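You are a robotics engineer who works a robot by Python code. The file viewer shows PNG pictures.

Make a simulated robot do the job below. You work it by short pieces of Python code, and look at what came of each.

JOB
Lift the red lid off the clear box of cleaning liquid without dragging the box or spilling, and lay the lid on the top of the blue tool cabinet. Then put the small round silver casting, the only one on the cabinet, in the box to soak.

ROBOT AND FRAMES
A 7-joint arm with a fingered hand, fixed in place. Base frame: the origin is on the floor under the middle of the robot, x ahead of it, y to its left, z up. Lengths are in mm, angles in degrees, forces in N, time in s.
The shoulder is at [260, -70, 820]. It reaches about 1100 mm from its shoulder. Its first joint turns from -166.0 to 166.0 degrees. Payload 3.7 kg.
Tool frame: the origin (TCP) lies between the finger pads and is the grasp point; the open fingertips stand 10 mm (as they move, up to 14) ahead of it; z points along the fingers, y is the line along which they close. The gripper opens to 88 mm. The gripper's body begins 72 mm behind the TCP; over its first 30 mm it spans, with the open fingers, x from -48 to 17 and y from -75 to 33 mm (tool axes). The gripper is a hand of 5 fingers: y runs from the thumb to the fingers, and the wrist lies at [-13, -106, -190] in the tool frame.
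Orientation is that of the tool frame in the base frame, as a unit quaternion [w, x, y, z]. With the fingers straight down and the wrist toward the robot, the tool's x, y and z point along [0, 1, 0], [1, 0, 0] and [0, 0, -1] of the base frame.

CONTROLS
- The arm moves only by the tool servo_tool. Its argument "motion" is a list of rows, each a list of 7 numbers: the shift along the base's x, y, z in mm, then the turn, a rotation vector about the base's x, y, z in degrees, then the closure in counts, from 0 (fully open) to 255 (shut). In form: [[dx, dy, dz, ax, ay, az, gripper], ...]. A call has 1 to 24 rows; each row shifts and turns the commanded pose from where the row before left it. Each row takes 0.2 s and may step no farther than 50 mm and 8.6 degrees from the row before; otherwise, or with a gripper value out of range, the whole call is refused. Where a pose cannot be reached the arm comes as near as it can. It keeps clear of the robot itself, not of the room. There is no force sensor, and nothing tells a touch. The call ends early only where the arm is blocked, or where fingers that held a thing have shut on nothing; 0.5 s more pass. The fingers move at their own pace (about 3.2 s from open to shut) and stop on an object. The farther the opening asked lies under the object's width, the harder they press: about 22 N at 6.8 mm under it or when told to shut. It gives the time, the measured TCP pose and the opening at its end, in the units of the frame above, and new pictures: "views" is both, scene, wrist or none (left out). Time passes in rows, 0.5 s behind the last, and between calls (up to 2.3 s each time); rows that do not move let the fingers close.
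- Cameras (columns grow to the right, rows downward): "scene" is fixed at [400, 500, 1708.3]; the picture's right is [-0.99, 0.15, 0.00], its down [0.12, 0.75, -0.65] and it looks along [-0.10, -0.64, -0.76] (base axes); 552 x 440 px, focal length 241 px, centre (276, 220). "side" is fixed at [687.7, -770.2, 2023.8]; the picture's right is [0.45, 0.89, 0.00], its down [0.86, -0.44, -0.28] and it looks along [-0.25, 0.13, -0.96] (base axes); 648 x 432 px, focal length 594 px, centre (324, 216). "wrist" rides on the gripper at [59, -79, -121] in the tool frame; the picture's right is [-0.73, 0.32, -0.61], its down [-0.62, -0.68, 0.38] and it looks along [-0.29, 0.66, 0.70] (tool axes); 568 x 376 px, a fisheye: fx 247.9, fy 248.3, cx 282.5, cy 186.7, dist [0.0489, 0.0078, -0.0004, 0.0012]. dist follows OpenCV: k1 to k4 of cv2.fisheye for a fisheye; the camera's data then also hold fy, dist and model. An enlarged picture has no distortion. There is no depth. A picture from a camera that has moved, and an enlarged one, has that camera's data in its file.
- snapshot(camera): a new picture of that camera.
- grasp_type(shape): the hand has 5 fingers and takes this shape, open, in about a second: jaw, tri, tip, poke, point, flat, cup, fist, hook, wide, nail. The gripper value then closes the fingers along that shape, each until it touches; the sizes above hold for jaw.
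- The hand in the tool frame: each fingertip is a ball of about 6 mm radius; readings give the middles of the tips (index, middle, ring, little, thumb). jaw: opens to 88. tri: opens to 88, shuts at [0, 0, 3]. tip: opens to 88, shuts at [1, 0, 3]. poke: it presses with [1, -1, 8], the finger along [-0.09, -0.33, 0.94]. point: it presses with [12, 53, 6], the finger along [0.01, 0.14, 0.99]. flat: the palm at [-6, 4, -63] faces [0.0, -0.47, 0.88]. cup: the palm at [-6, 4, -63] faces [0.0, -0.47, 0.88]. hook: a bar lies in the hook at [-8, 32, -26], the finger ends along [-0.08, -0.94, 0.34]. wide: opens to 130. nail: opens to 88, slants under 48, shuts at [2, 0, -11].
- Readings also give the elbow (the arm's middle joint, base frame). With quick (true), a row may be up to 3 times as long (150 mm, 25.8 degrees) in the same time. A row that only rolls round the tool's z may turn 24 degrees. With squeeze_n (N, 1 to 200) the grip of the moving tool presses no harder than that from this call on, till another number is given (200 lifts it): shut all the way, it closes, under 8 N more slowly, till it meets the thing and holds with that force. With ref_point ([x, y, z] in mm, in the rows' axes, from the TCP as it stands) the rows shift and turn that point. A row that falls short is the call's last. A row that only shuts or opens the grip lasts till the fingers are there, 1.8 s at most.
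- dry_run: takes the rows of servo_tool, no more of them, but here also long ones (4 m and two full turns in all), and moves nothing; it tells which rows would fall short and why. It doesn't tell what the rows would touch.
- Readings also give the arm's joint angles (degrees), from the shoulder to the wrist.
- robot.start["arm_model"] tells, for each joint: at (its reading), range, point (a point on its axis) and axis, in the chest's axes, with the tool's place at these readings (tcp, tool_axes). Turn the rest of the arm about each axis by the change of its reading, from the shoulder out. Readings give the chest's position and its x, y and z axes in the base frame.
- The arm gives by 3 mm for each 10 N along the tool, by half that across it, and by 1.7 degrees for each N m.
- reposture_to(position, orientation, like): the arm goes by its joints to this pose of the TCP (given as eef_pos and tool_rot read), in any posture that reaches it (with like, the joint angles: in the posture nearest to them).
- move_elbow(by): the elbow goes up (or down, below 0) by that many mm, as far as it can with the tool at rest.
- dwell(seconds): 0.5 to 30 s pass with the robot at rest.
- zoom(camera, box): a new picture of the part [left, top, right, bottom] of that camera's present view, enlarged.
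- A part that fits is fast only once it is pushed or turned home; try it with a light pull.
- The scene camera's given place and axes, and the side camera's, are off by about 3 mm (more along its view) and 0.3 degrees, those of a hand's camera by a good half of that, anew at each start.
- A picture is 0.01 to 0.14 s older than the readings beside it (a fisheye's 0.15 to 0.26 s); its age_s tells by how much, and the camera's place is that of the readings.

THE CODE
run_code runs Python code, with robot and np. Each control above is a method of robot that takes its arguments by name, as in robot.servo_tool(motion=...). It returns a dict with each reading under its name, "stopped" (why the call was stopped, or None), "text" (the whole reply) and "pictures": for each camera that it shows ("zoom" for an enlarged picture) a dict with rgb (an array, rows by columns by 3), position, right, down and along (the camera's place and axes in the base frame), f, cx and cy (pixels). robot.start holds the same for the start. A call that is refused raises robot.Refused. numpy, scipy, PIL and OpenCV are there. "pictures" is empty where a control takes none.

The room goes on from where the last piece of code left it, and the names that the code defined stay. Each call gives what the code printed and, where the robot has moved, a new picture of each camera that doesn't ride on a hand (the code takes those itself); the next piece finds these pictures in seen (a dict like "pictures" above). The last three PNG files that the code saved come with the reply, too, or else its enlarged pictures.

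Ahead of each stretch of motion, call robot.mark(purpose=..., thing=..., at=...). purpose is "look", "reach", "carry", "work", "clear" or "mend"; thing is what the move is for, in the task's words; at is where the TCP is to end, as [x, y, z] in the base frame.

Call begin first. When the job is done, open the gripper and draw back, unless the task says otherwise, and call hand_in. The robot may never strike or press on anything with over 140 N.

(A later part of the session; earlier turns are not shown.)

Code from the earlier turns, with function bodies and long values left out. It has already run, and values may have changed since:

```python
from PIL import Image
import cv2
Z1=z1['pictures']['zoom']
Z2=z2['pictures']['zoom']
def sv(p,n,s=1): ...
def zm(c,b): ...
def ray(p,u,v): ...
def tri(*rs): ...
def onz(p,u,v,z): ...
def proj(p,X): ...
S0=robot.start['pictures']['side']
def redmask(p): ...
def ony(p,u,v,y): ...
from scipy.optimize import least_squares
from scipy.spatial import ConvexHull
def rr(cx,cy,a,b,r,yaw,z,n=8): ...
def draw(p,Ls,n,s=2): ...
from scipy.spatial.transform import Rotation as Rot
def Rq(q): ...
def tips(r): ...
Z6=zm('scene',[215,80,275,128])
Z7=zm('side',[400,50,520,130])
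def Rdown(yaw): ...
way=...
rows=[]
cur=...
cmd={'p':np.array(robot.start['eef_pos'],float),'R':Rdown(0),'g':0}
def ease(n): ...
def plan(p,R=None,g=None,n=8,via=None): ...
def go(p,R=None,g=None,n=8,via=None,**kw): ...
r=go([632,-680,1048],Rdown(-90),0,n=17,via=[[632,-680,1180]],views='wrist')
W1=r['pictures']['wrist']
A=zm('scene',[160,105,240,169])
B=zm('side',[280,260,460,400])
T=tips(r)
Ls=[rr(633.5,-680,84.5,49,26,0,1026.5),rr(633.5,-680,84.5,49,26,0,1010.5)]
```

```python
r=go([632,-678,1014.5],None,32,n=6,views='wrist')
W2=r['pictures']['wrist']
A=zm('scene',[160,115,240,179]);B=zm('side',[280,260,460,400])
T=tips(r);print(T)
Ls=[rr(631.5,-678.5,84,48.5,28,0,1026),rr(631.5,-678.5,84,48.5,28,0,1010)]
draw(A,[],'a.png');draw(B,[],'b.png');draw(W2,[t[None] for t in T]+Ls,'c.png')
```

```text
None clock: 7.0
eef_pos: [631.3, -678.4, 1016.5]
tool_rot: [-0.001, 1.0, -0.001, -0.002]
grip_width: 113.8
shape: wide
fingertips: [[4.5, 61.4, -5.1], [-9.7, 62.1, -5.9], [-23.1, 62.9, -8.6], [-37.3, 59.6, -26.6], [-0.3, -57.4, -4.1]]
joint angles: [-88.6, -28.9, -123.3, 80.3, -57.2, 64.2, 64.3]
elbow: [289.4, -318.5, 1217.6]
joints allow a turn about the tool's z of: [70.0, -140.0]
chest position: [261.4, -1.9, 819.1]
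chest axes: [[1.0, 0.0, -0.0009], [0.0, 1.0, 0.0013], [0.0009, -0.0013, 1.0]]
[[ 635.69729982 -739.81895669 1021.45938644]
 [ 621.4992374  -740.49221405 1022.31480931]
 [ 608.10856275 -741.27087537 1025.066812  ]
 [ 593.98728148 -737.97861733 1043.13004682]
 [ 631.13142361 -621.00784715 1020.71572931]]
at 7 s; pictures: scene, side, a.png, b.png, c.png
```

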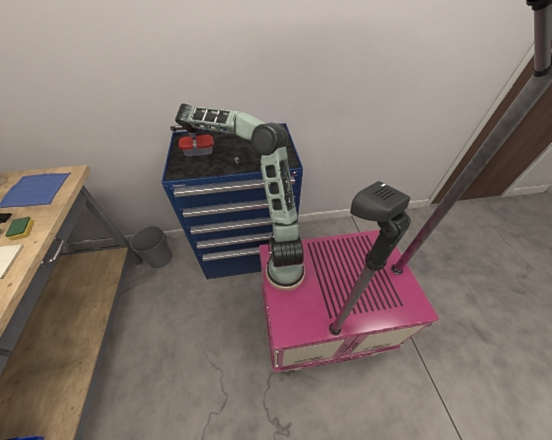

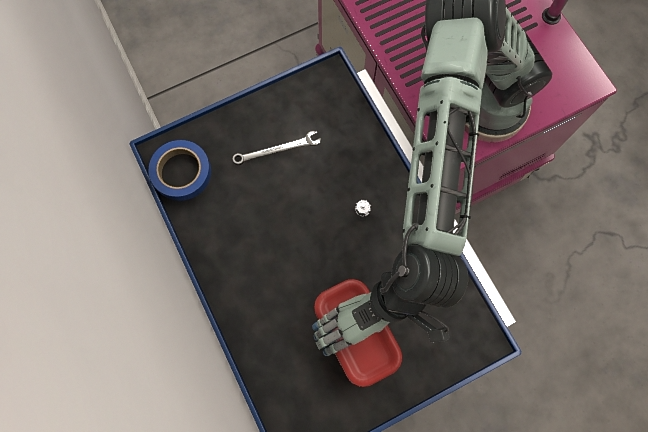

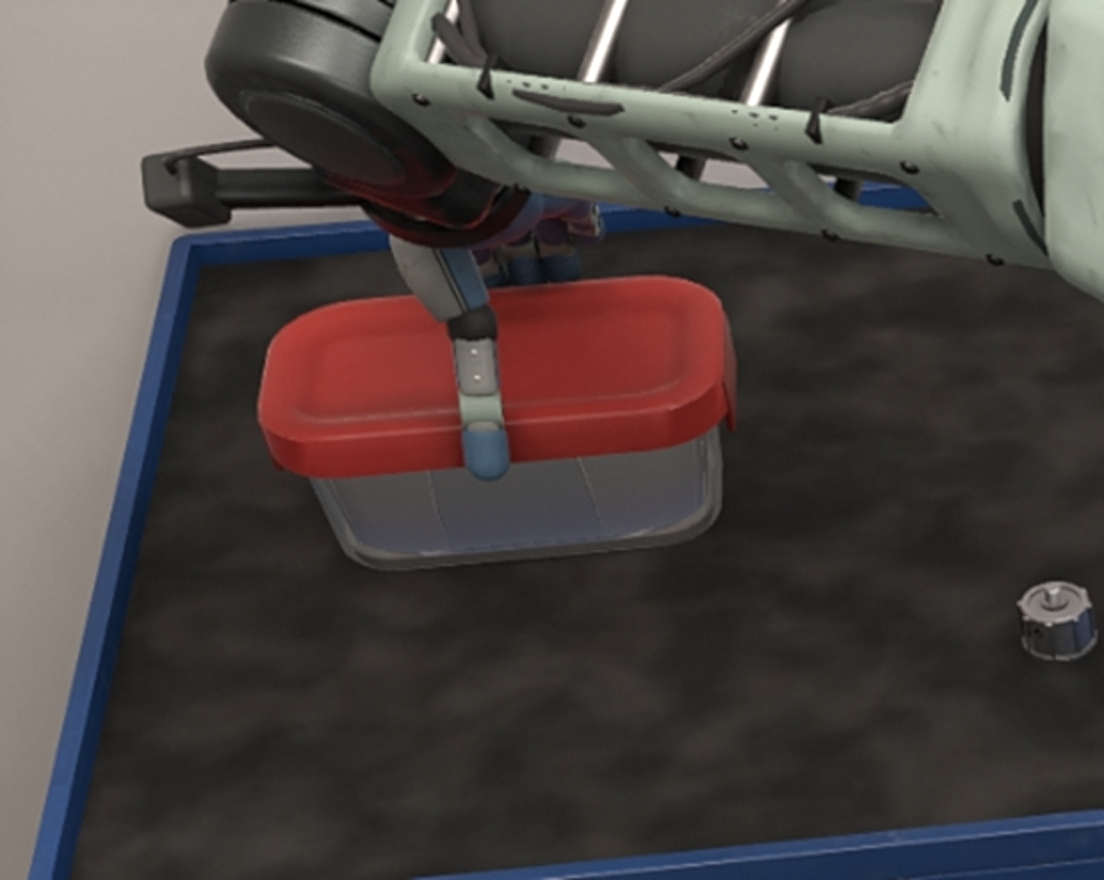

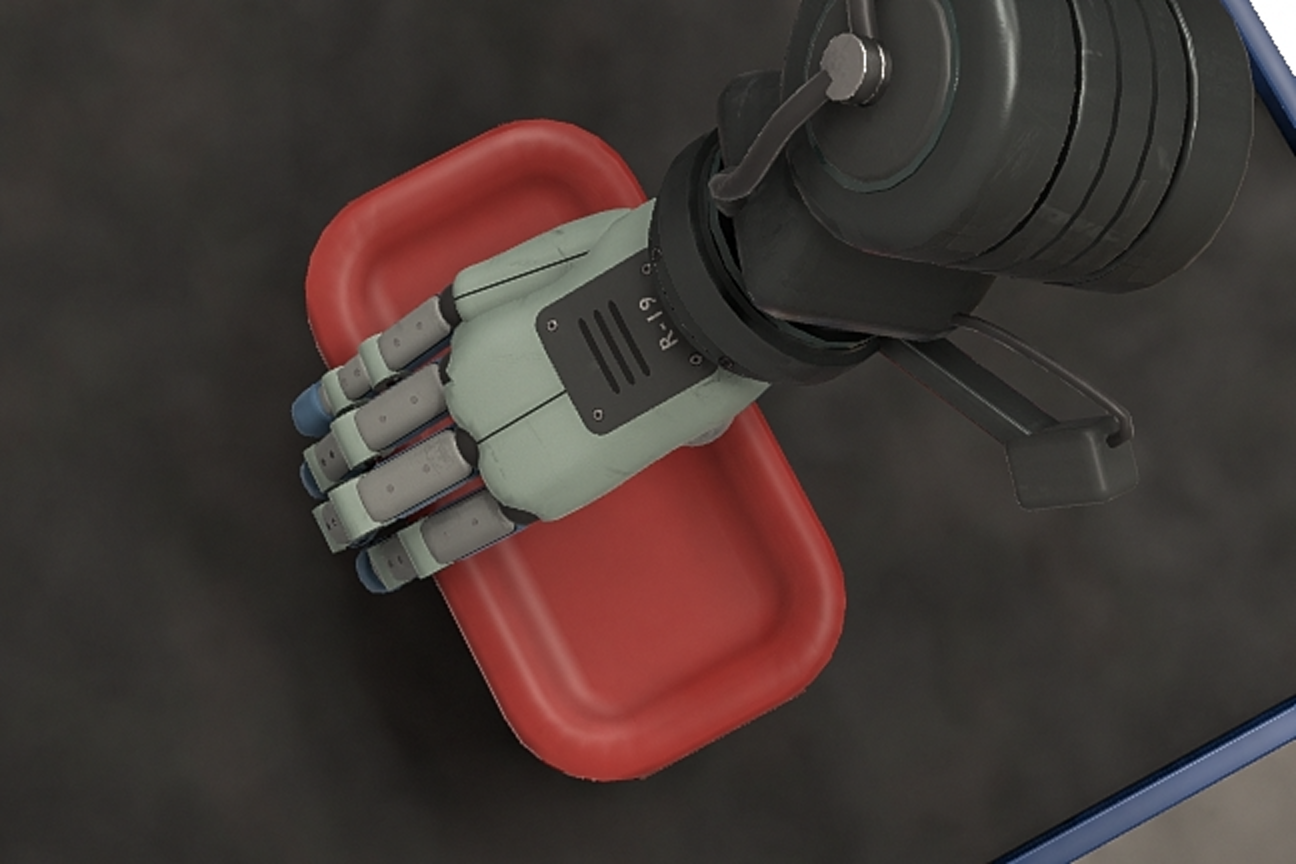

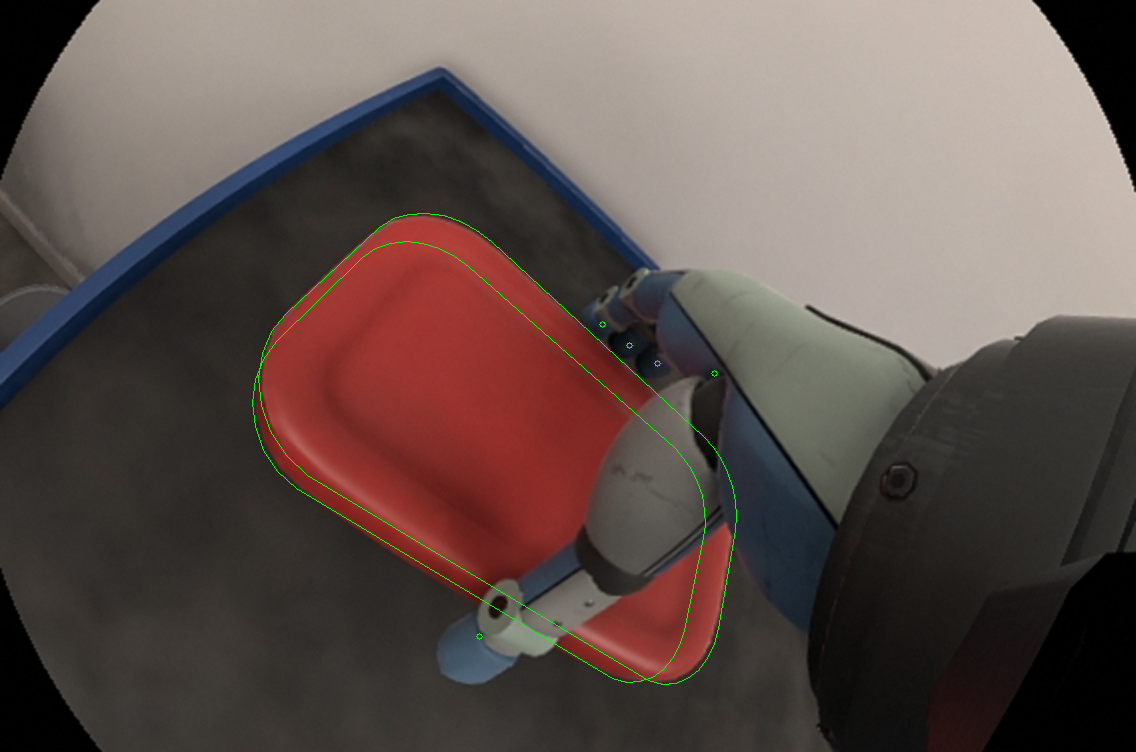

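```python
r=robot.servo_tool(motion=[[0,0,0,0,0,0,100]],squeeze_n=10,views='wrist');cmd['g']=100
print(r['stopped'],r['text'])
W3=r['pictures']['wrist']
A=zm('scene',[160,115,240,179]);B=zm('side',[280,260,460,400])
T=tips(r);print(T)
draw(A,[],'a.png');draw(B,[],'b.png');draw(W3,[t[None] for t in T]+Ls,'c.png')
```

```text
None clock: 8.3
eef_pos: [630.8, -678.9, 1018.2]
tool_rot: [0.003, 1.0, -0.001, -0.001]
grip_width: 94.7
shape: wide
fingertips: [[4.9, 54.8, 0.7], [-9.4, 53.4, 2.0], [-23.0, 53.1, -2.2], [-35.8, 45.9, -15.3], [0.5, -53.8, -1.0]]
joint angles: [-88.5, -28.8, -123.3, 80.3, -57.3, 64.1, 64.4]
elbow: [288.1, -317.2, 1218.0]
joints allow a turn about the tool's z of: [70.0, -140.0]
chest position: [261.4, -1.8, 819.2]
chest axes: [[1.0, 0.0, -0.0008], [0.0, 1.0, 0.0012], [0.0008, -0.0012, 1.0]]
[[ 635.58930622 -733.71293186 1017.81914949]
 [ 621.28954721 -732.29207169 1016.53928667]
 [ 607.69862492 -731.93960506 1020.76452019]
 [ 594.93931107 -724.63549961 1033.84656719]
 [ 631.40928    -625.09608104 1018.87607896]]
at 8 s; pictures: scene, side, a.png, b.png, c.png
```

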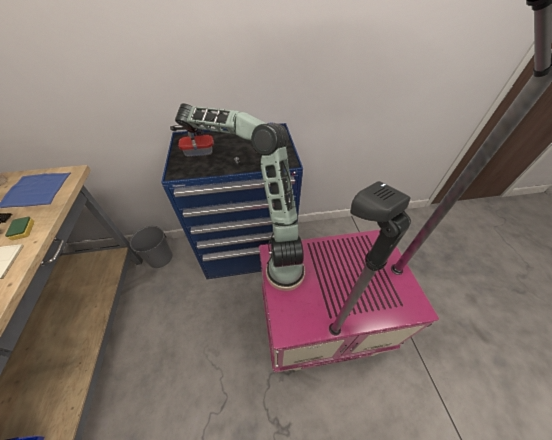

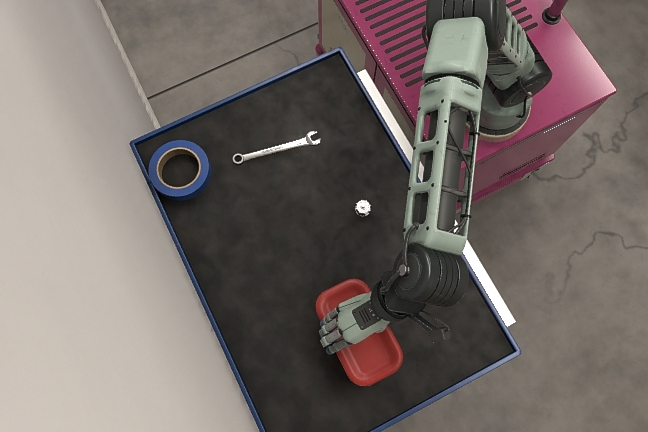

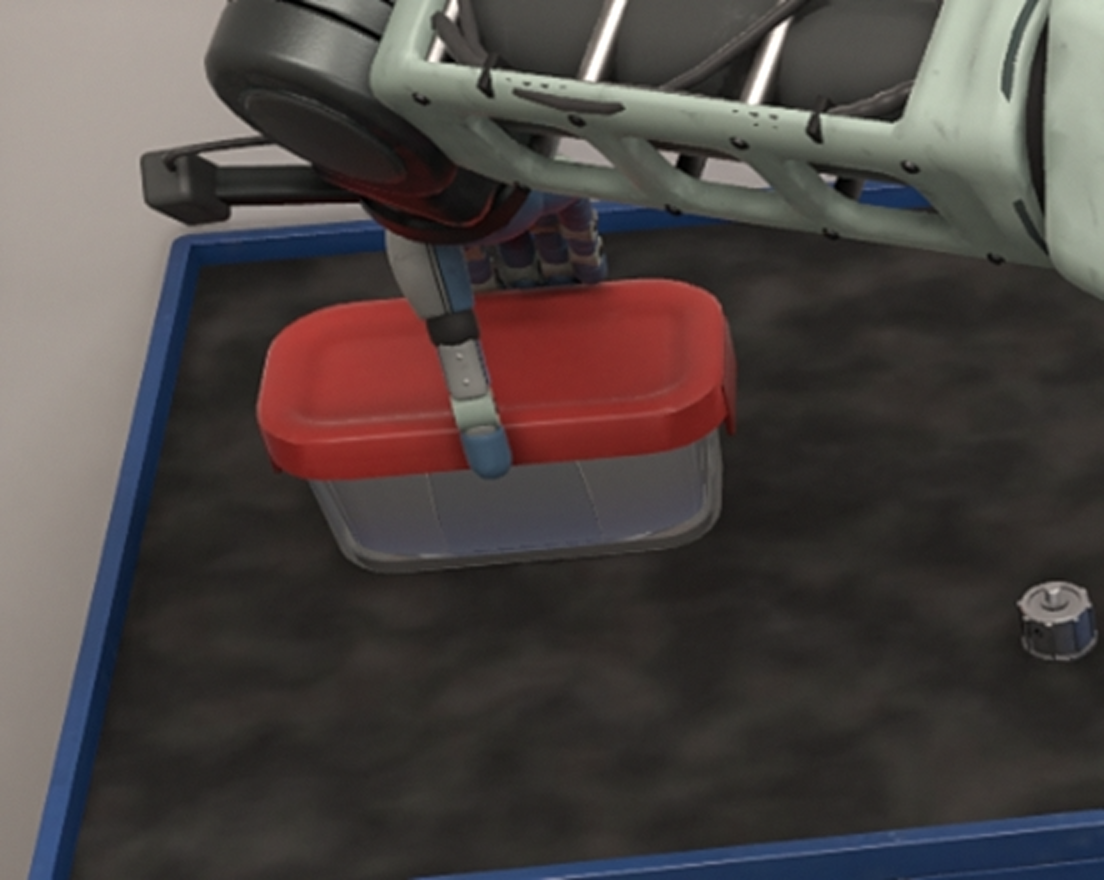

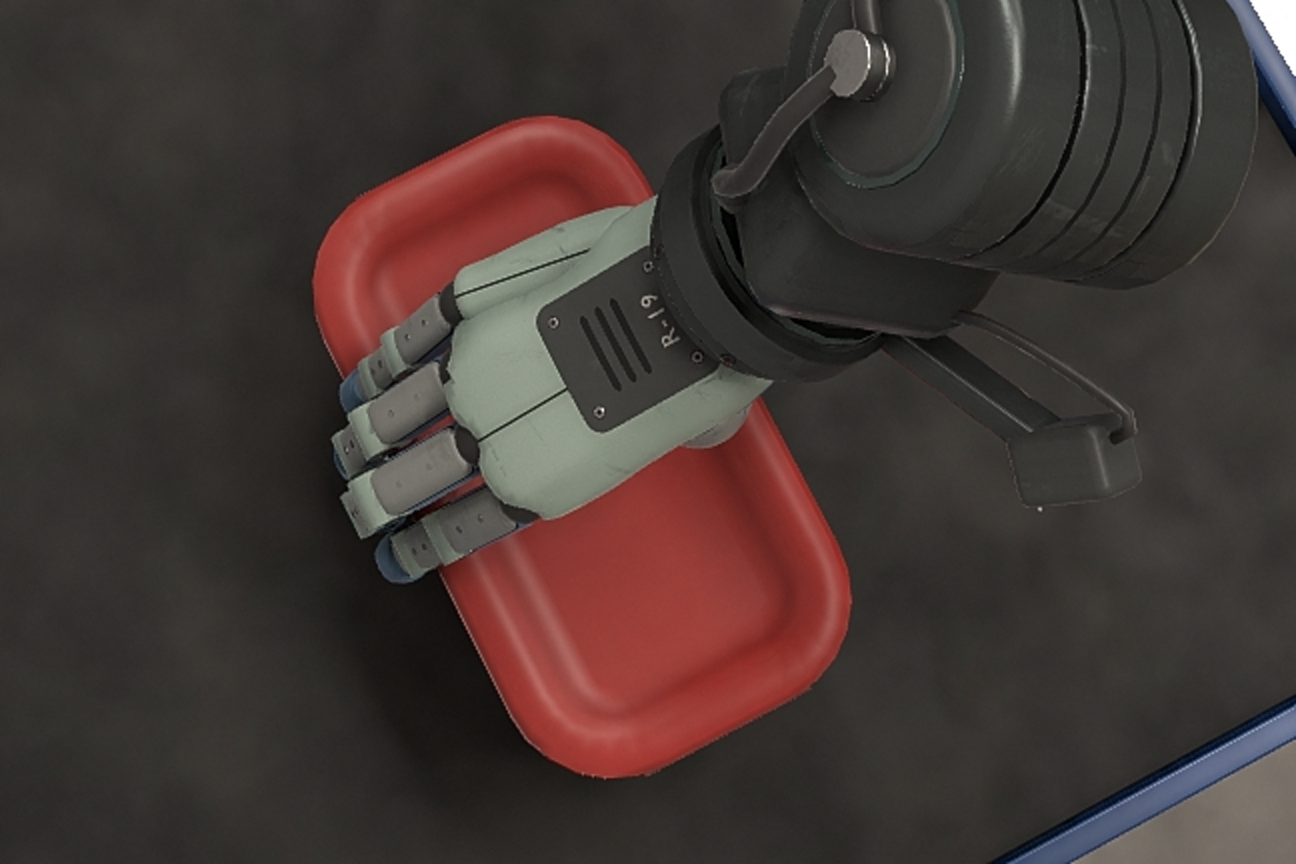

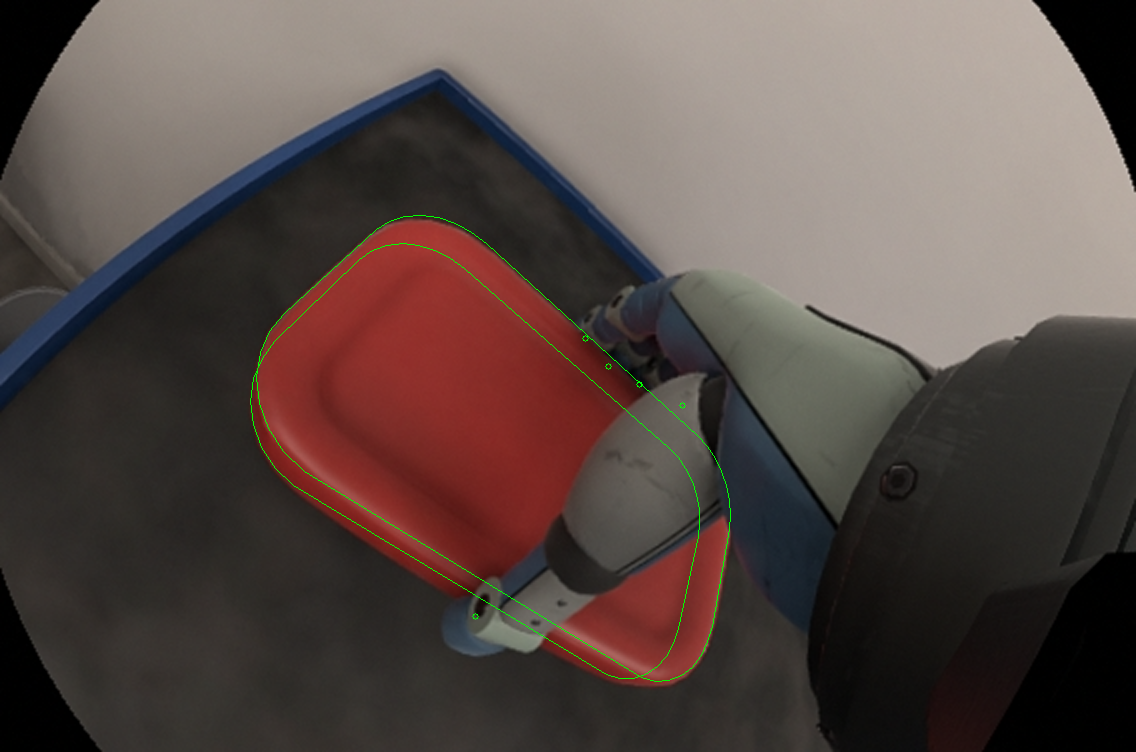

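```python
robot.mark(purpose='carry',thing='red lid',at=[415,-720,978])
A0=A
r=go([632,-678,1034],None,None,n=8,views='wrist')
W4=r['pictures']['wrist']
A=zm('scene',[160,115,240,179]);B=zm('side',[280,260,460,400])
draw(A,[],'a.png');draw(B,[],'b.png');draw(W4,[],'c.png')
```

```text
None clock: 10.2
eef_pos: [630.8, -678.4, 1036.3]
tool_rot: [-0.001, 1.0, -0.001, -0.002]
grip_width: 93.0
shape: wide
fingertips: [[5.1, 53.4, 0.6], [-9.6, 52.2, 2.0], [-23.0, 53.1, -2.2], [-35.8, 45.9, -15.3], [0.5, -53.8, -1.0]]
joint angles: [-88.9, -28.9, -122.6, 77.7, -56.6, 66.3, 62.6]
elbow: [287.8, -317.3, 1216.1]
joints allow a turn about the tool's z of: [70.0, -140.0]
chest position: [261.5, -2.0, 819.1]
chest axes: [[1.0, 0.0, -0.001], [0.0, 1.0, 0.0014], [0.001, -0.0014, 1.0]]
at 12 s; pictures: scene, side, a.png, b.png, c.png
```

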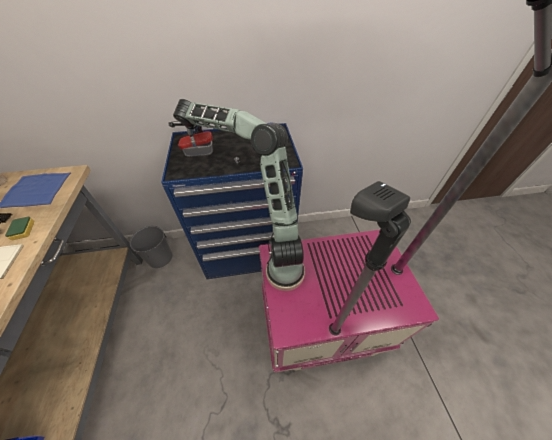

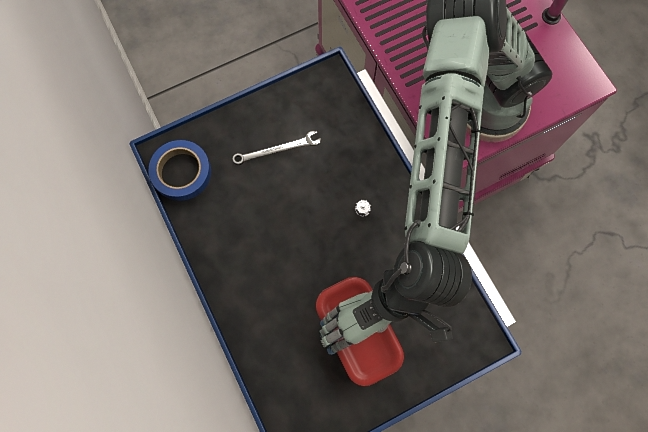

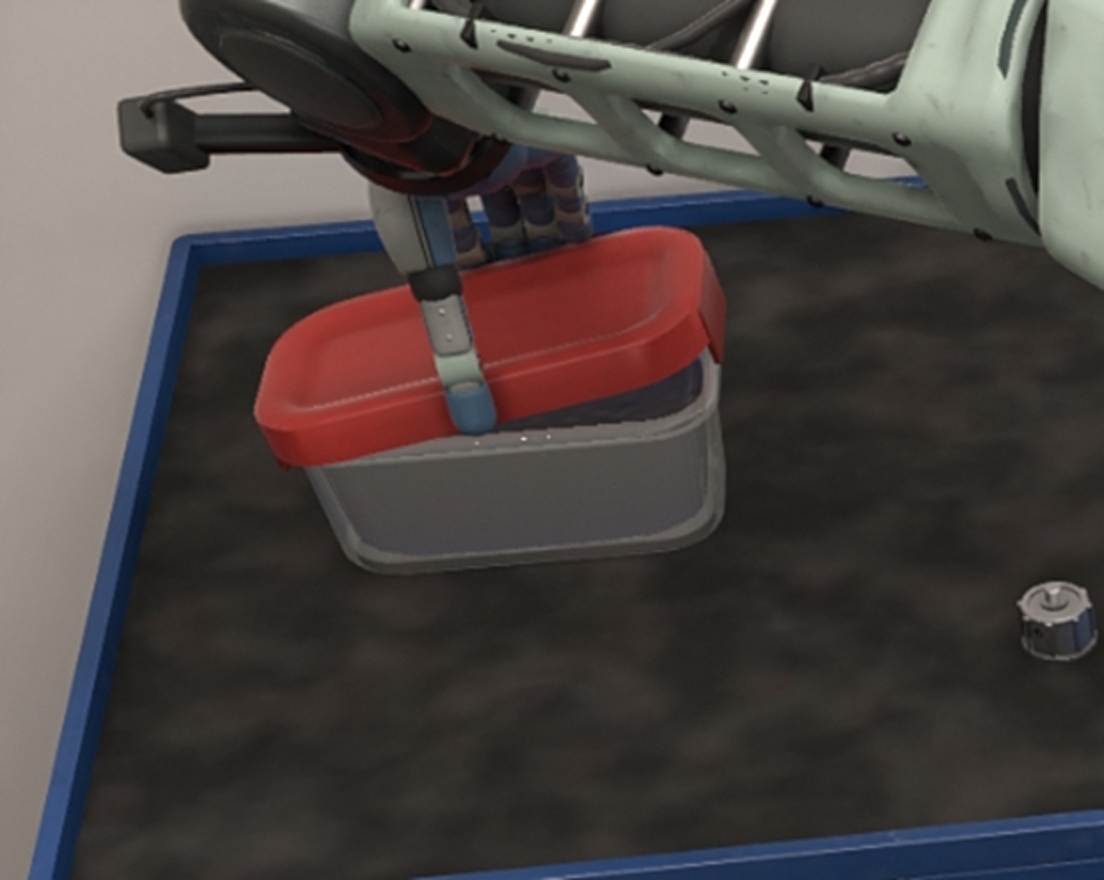

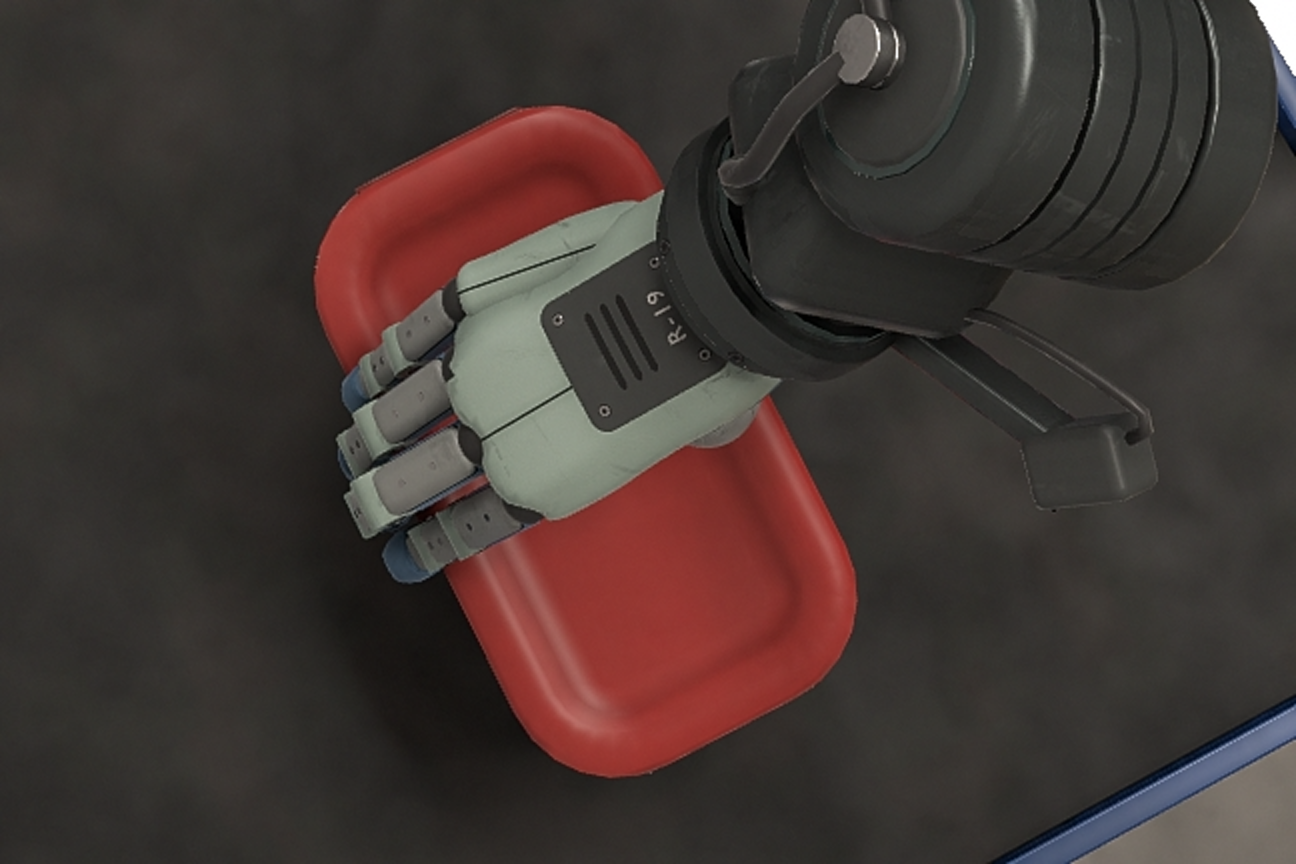

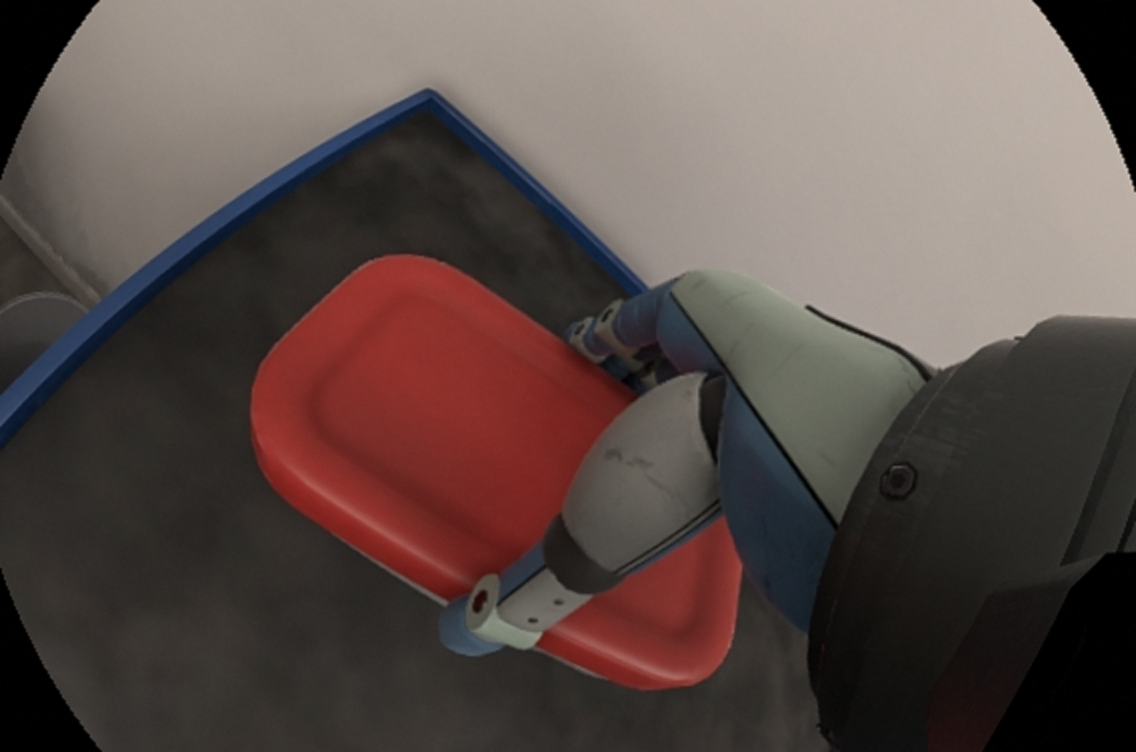

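```python
r4=r
Wz=zm('wrist',[255,135,365,215])
Az=zm('scene',[172,122,222,162])
Bz=zm('side',[300,300,390,360])
Wz2=zm('wrist',[170,240,320,345])
sv(Wz,'a.png',2);sv(Az,'b.png',2);sv(Wz2,'c.png',2)
print(tips(r))
```

```text
[[ 635.79053726 -731.80876355 1035.57301016]
 [ 621.08749188 -730.57662174 1034.23424839]
 [ 607.70261378 -731.45828865 1038.48603648]
 [ 594.96954398 -724.25902105 1051.65150189]
 [ 631.41180753 -624.60321718 1037.40537317]]
at 16 s; pictures: a.png, b.png, c.png
```

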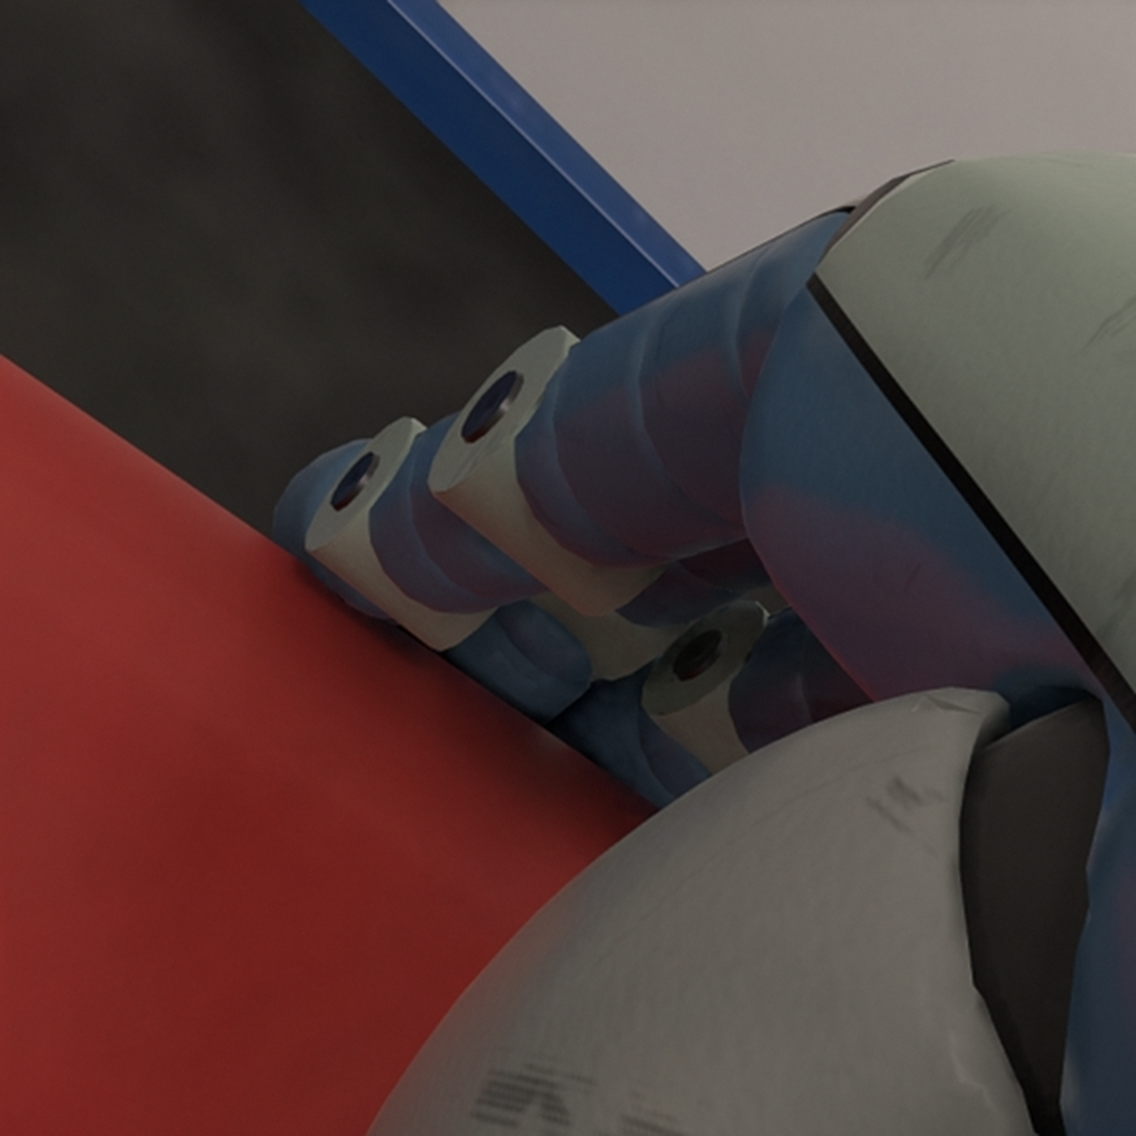

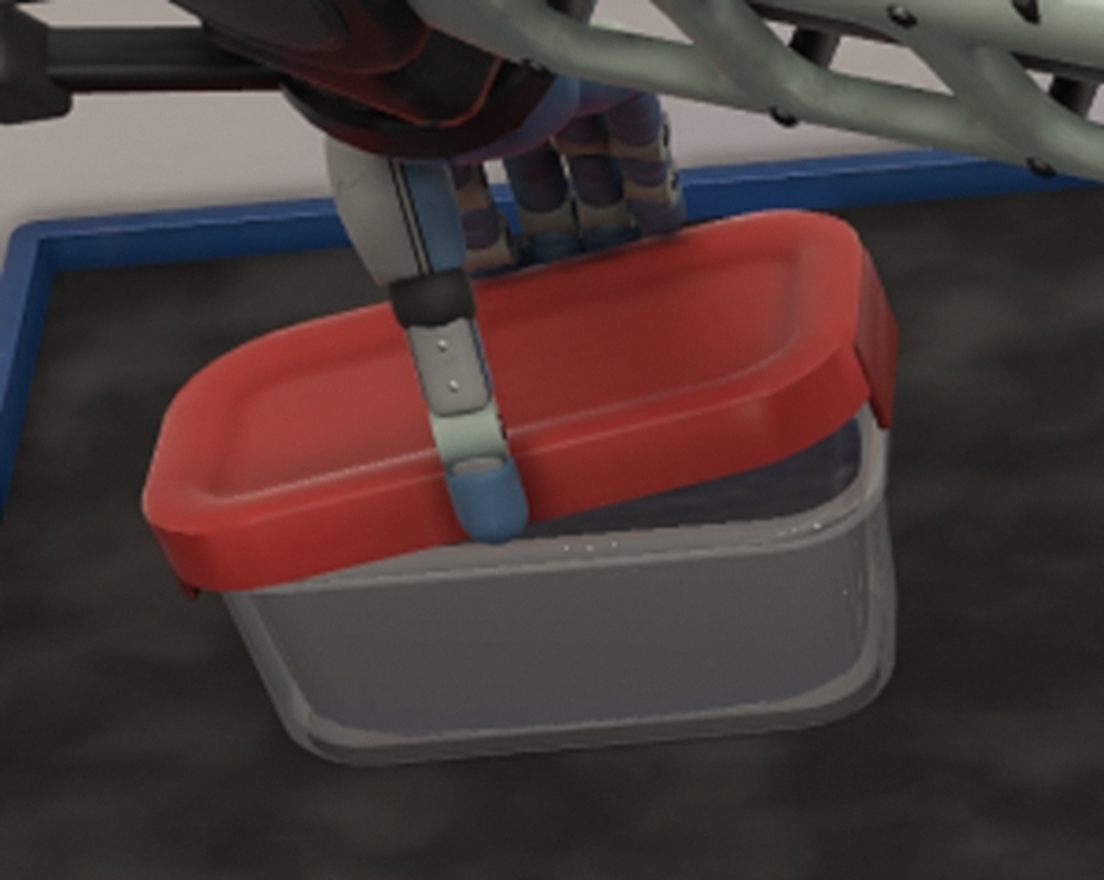

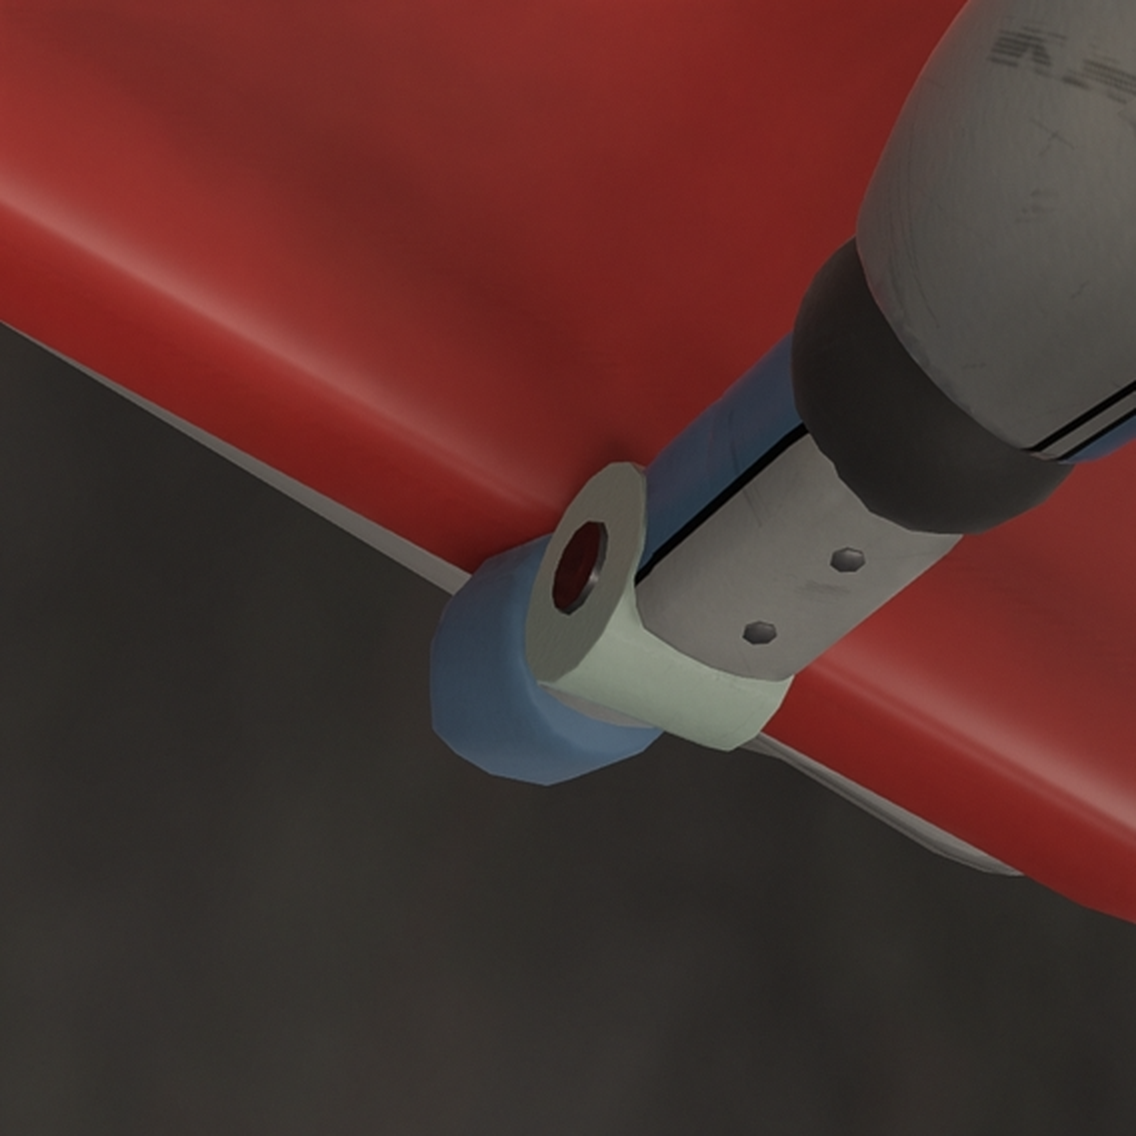

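```python
def edgepts(p,step=3):
    r_=p['rgb'].astype(float)
    m=((r_[...,0]>1.75*r_[...,1])&(r_[...,0]>1.75*r_[...,2])&(r_[...,0]>55)&(r_[...,2]<1.35*r_[...,1]+6)).astype(np.uint8)
    cs=[c for c in cv2.findContours(m,0,1)[0] if len(c)>60]
    return np.concatenate([c[::step,0] for c in cs]).astype(float)+0.5
def lidpts(sh,pose):
    a,b,rad,h=sh
    P=np.r_[rr(0,0,a-1,b-1,rad-1,0,0),rr(0,0,a,b,rad,0,-1.5),rr(0,0,a,b,rad,0,-h)]
    return Rot.from_rotvec(pose[3:],degrees=True).apply(P)+pose[:3]
def sdist(p,X,E):
    q=proj(p,X);H=ConvexHull(q).equations
    d=(E@H[:,:2].T+H[:,2]).max(1)
    return d*np.linalg.norm(X.mean(0)-p['position'])/p['f']
E={k:edgepts(p) for k,p in dict(Z1=Z1,Z2=Z2,W1=W1,W2=W2).items()}
def res0(x):
    X=lidpts(x[:4],np.r_[x[4:7],0,0,x[7]])
    return np.r_[sdist(Z1,X+[x[8],x[9],0],E['Z1']),sdist(Z2,X+[x[10],0,x[11]],E['Z2']),sdist(W1,X,E['W1']),sdist(W2,X,E['W2'])]
s0=least_squares(res0,[84,48.5,28,16,631.5,-678.5,1026,0,2,-2,6,0],loss='cauchy',f_scale=0.5).x
print(s0.round(2))
offS=np.array([s0[8],s0[9],0]);offC=np.array([s0[10],0,s0[11]])
def fitlid(A,B,W,x0):
    Ea,Eb,Ew=edgepts(A),edgepts(B),edgepts(W)
    def f(x):
        X=lidpts(s0[:4],x)
        return np.r_[sdist(A,X+offC,Ea),sdist(B,X+offS,Eb),sdist(W,X,Ew)]
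    x=least_squares(f,x0,loss='cauchy',f_scale=1.5).x
    return least_squares(f,x,loss='cauchy',f_scale=0.4).x
x4=fitlid(A,B,W4,[632,-677,1040,3,9,0]);print(x4.round(2))
print(Rot.from_rotvec(x4[3:],degrees=True).inv().apply(tips(r4)-x4[:3]).round(1))
X=lidpts(s0[:4],x4)
draw(A,[X[:32]+offC,X[64:]+offC],'a.png');draw(W4,[X[:32],X[64:]],'b.png')
```

```text
[ 8.53200e+01  4.89500e+01  2.99900e+01  1.60000e+01  6.30770e+02
 -6.80040e+02  1.02469e+03  1.60000e-01  2.80000e+00  7.90000e-01
  6.24000e+00  1.29000e+00]
[ 6.32460e+02 -6.78410e+02  1.03844e+03  4.32000e+00  9.21000e+00
 -1.80000e-01]
[[  3.6 -53.4   1.7]
 [-10.7 -52.4  -2. ]
 [-24.6 -53.1   0.1]
 [-39.3 -45.1  10.5]
 [ -0.7  53.6  -5.2]]
at 16 s; pictures: a.png, b.png
```

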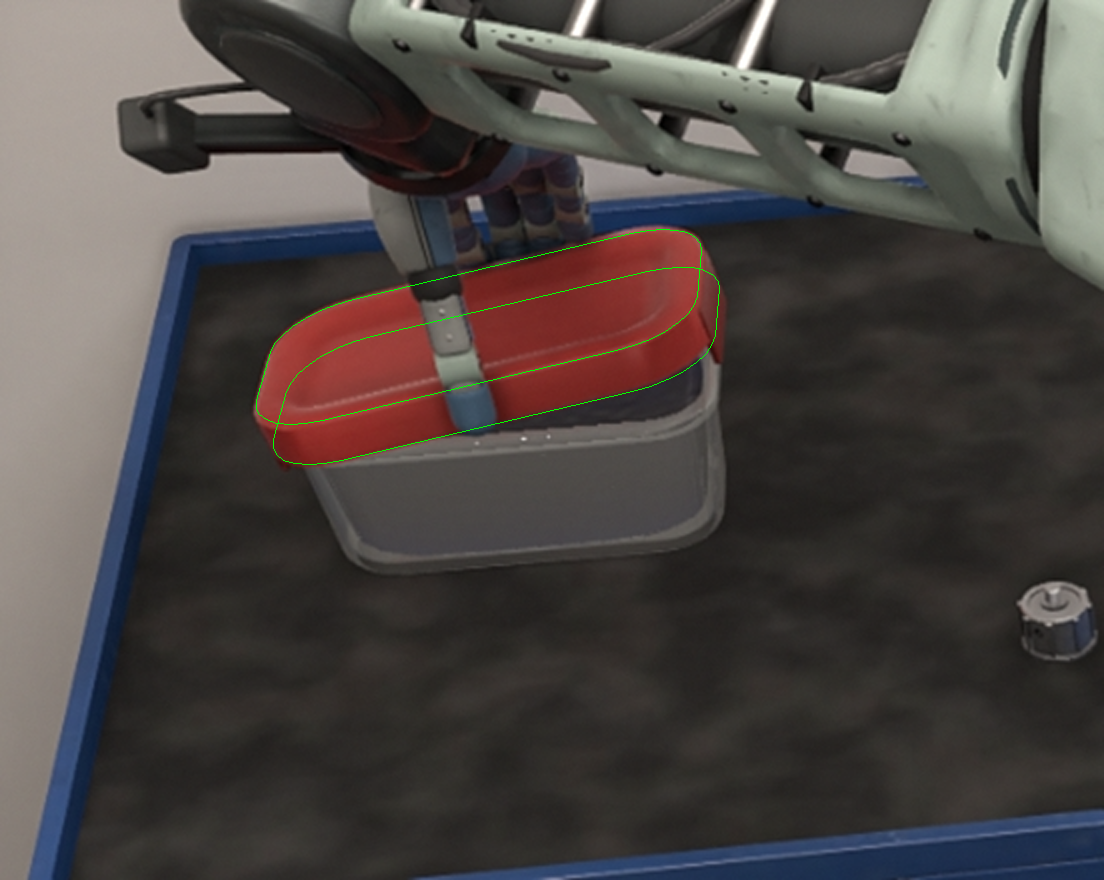

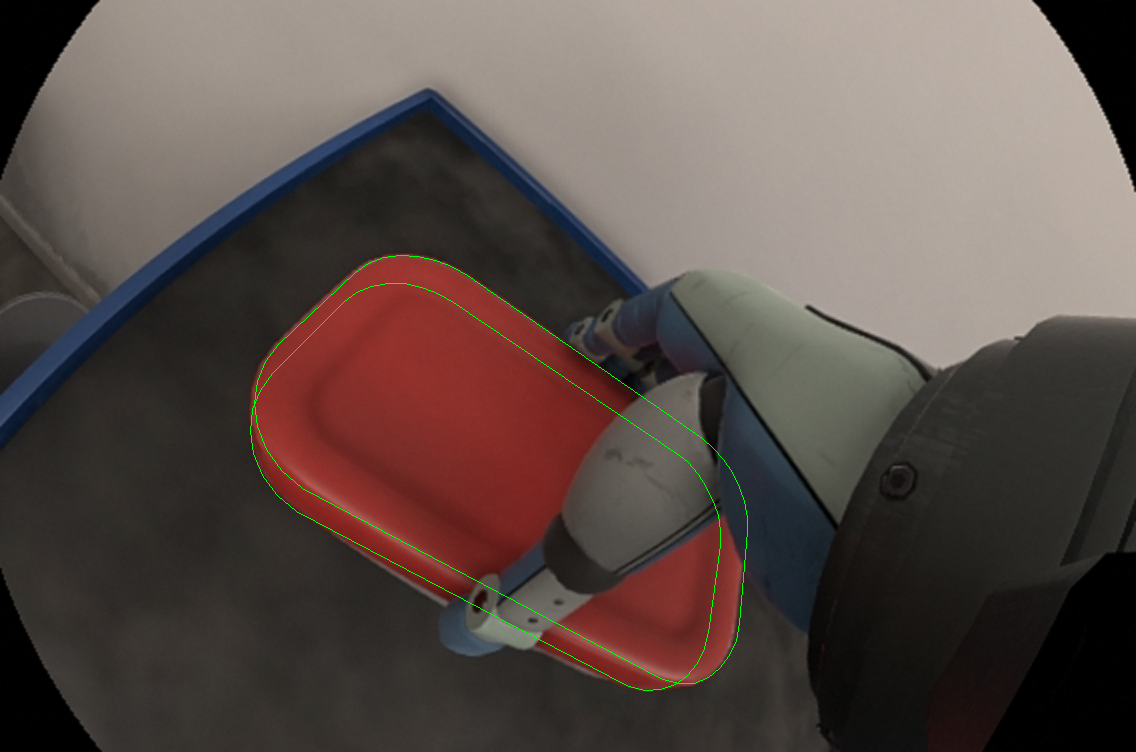

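```python
np.set_printoptions(suppress=True,precision=2)
def onx(p,u,v,x):
    o,d=ray(p,u,v);return o+d*(x-o[0])/d[0]
Rt=Rq(r4['tool_rot']);pt=np.array(r4['eef_pos'])
tl=lambda X:Rt.inv().apply(X-pt)
for dx in (10,13,16):
    print(dx,'idx DIP',tl(onx(Wz,355/2,482/2,pt[0]+dx)),'PIP',tl(onx(Wz,492/2,407/2,pt[0]+dx+1)),'thumb IP',tl(onx(Wz2,580/2,567/2,pt[0]+dx-3)))
print('thumb screws',[tl(tri(ray(Wz2,*np.array(a)/2),(lambda o,d:(o-offC,d))(*ray(Az,*np.array(b)/2)))[0]) for a,b in [((847,560),(443,346)),((760,632),(453,386))]])
sv(Bz,'a.png',2)
Bz2=zm('side',[335,335,415,395]);sv(Bz2,'b.png',2)
Wz3=zm('wrist',[110,110,260,290]);sv(Wz3,'c.png',2)
x3=fitlid(A0,A0,W3,[631,-678,1025,0,0,0]) if False else None
```

```text
10 idx DIP [10.12 56.28  1.97] PIP [ 11.03  50.16 -17.  ] thumb IP [  6.87 -50.36  -7.84]
13 idx DIP [13.07 48.03 -5.35] PIP [ 13.99  42.12 -23.3 ] thumb IP [  9.84 -52.02 -14.16]
16 idx DIP [ 16.03  39.78 -12.68] PIP [ 16.95  34.08 -29.59] thumb IP [ 12.81 -53.68 -20.49]
thumb screws [array([  3.66, -49.48, -35.32]), array([  3.08, -53.26, -27.81])]
at 20 s; pictures: a.png, b.png, c.png
```

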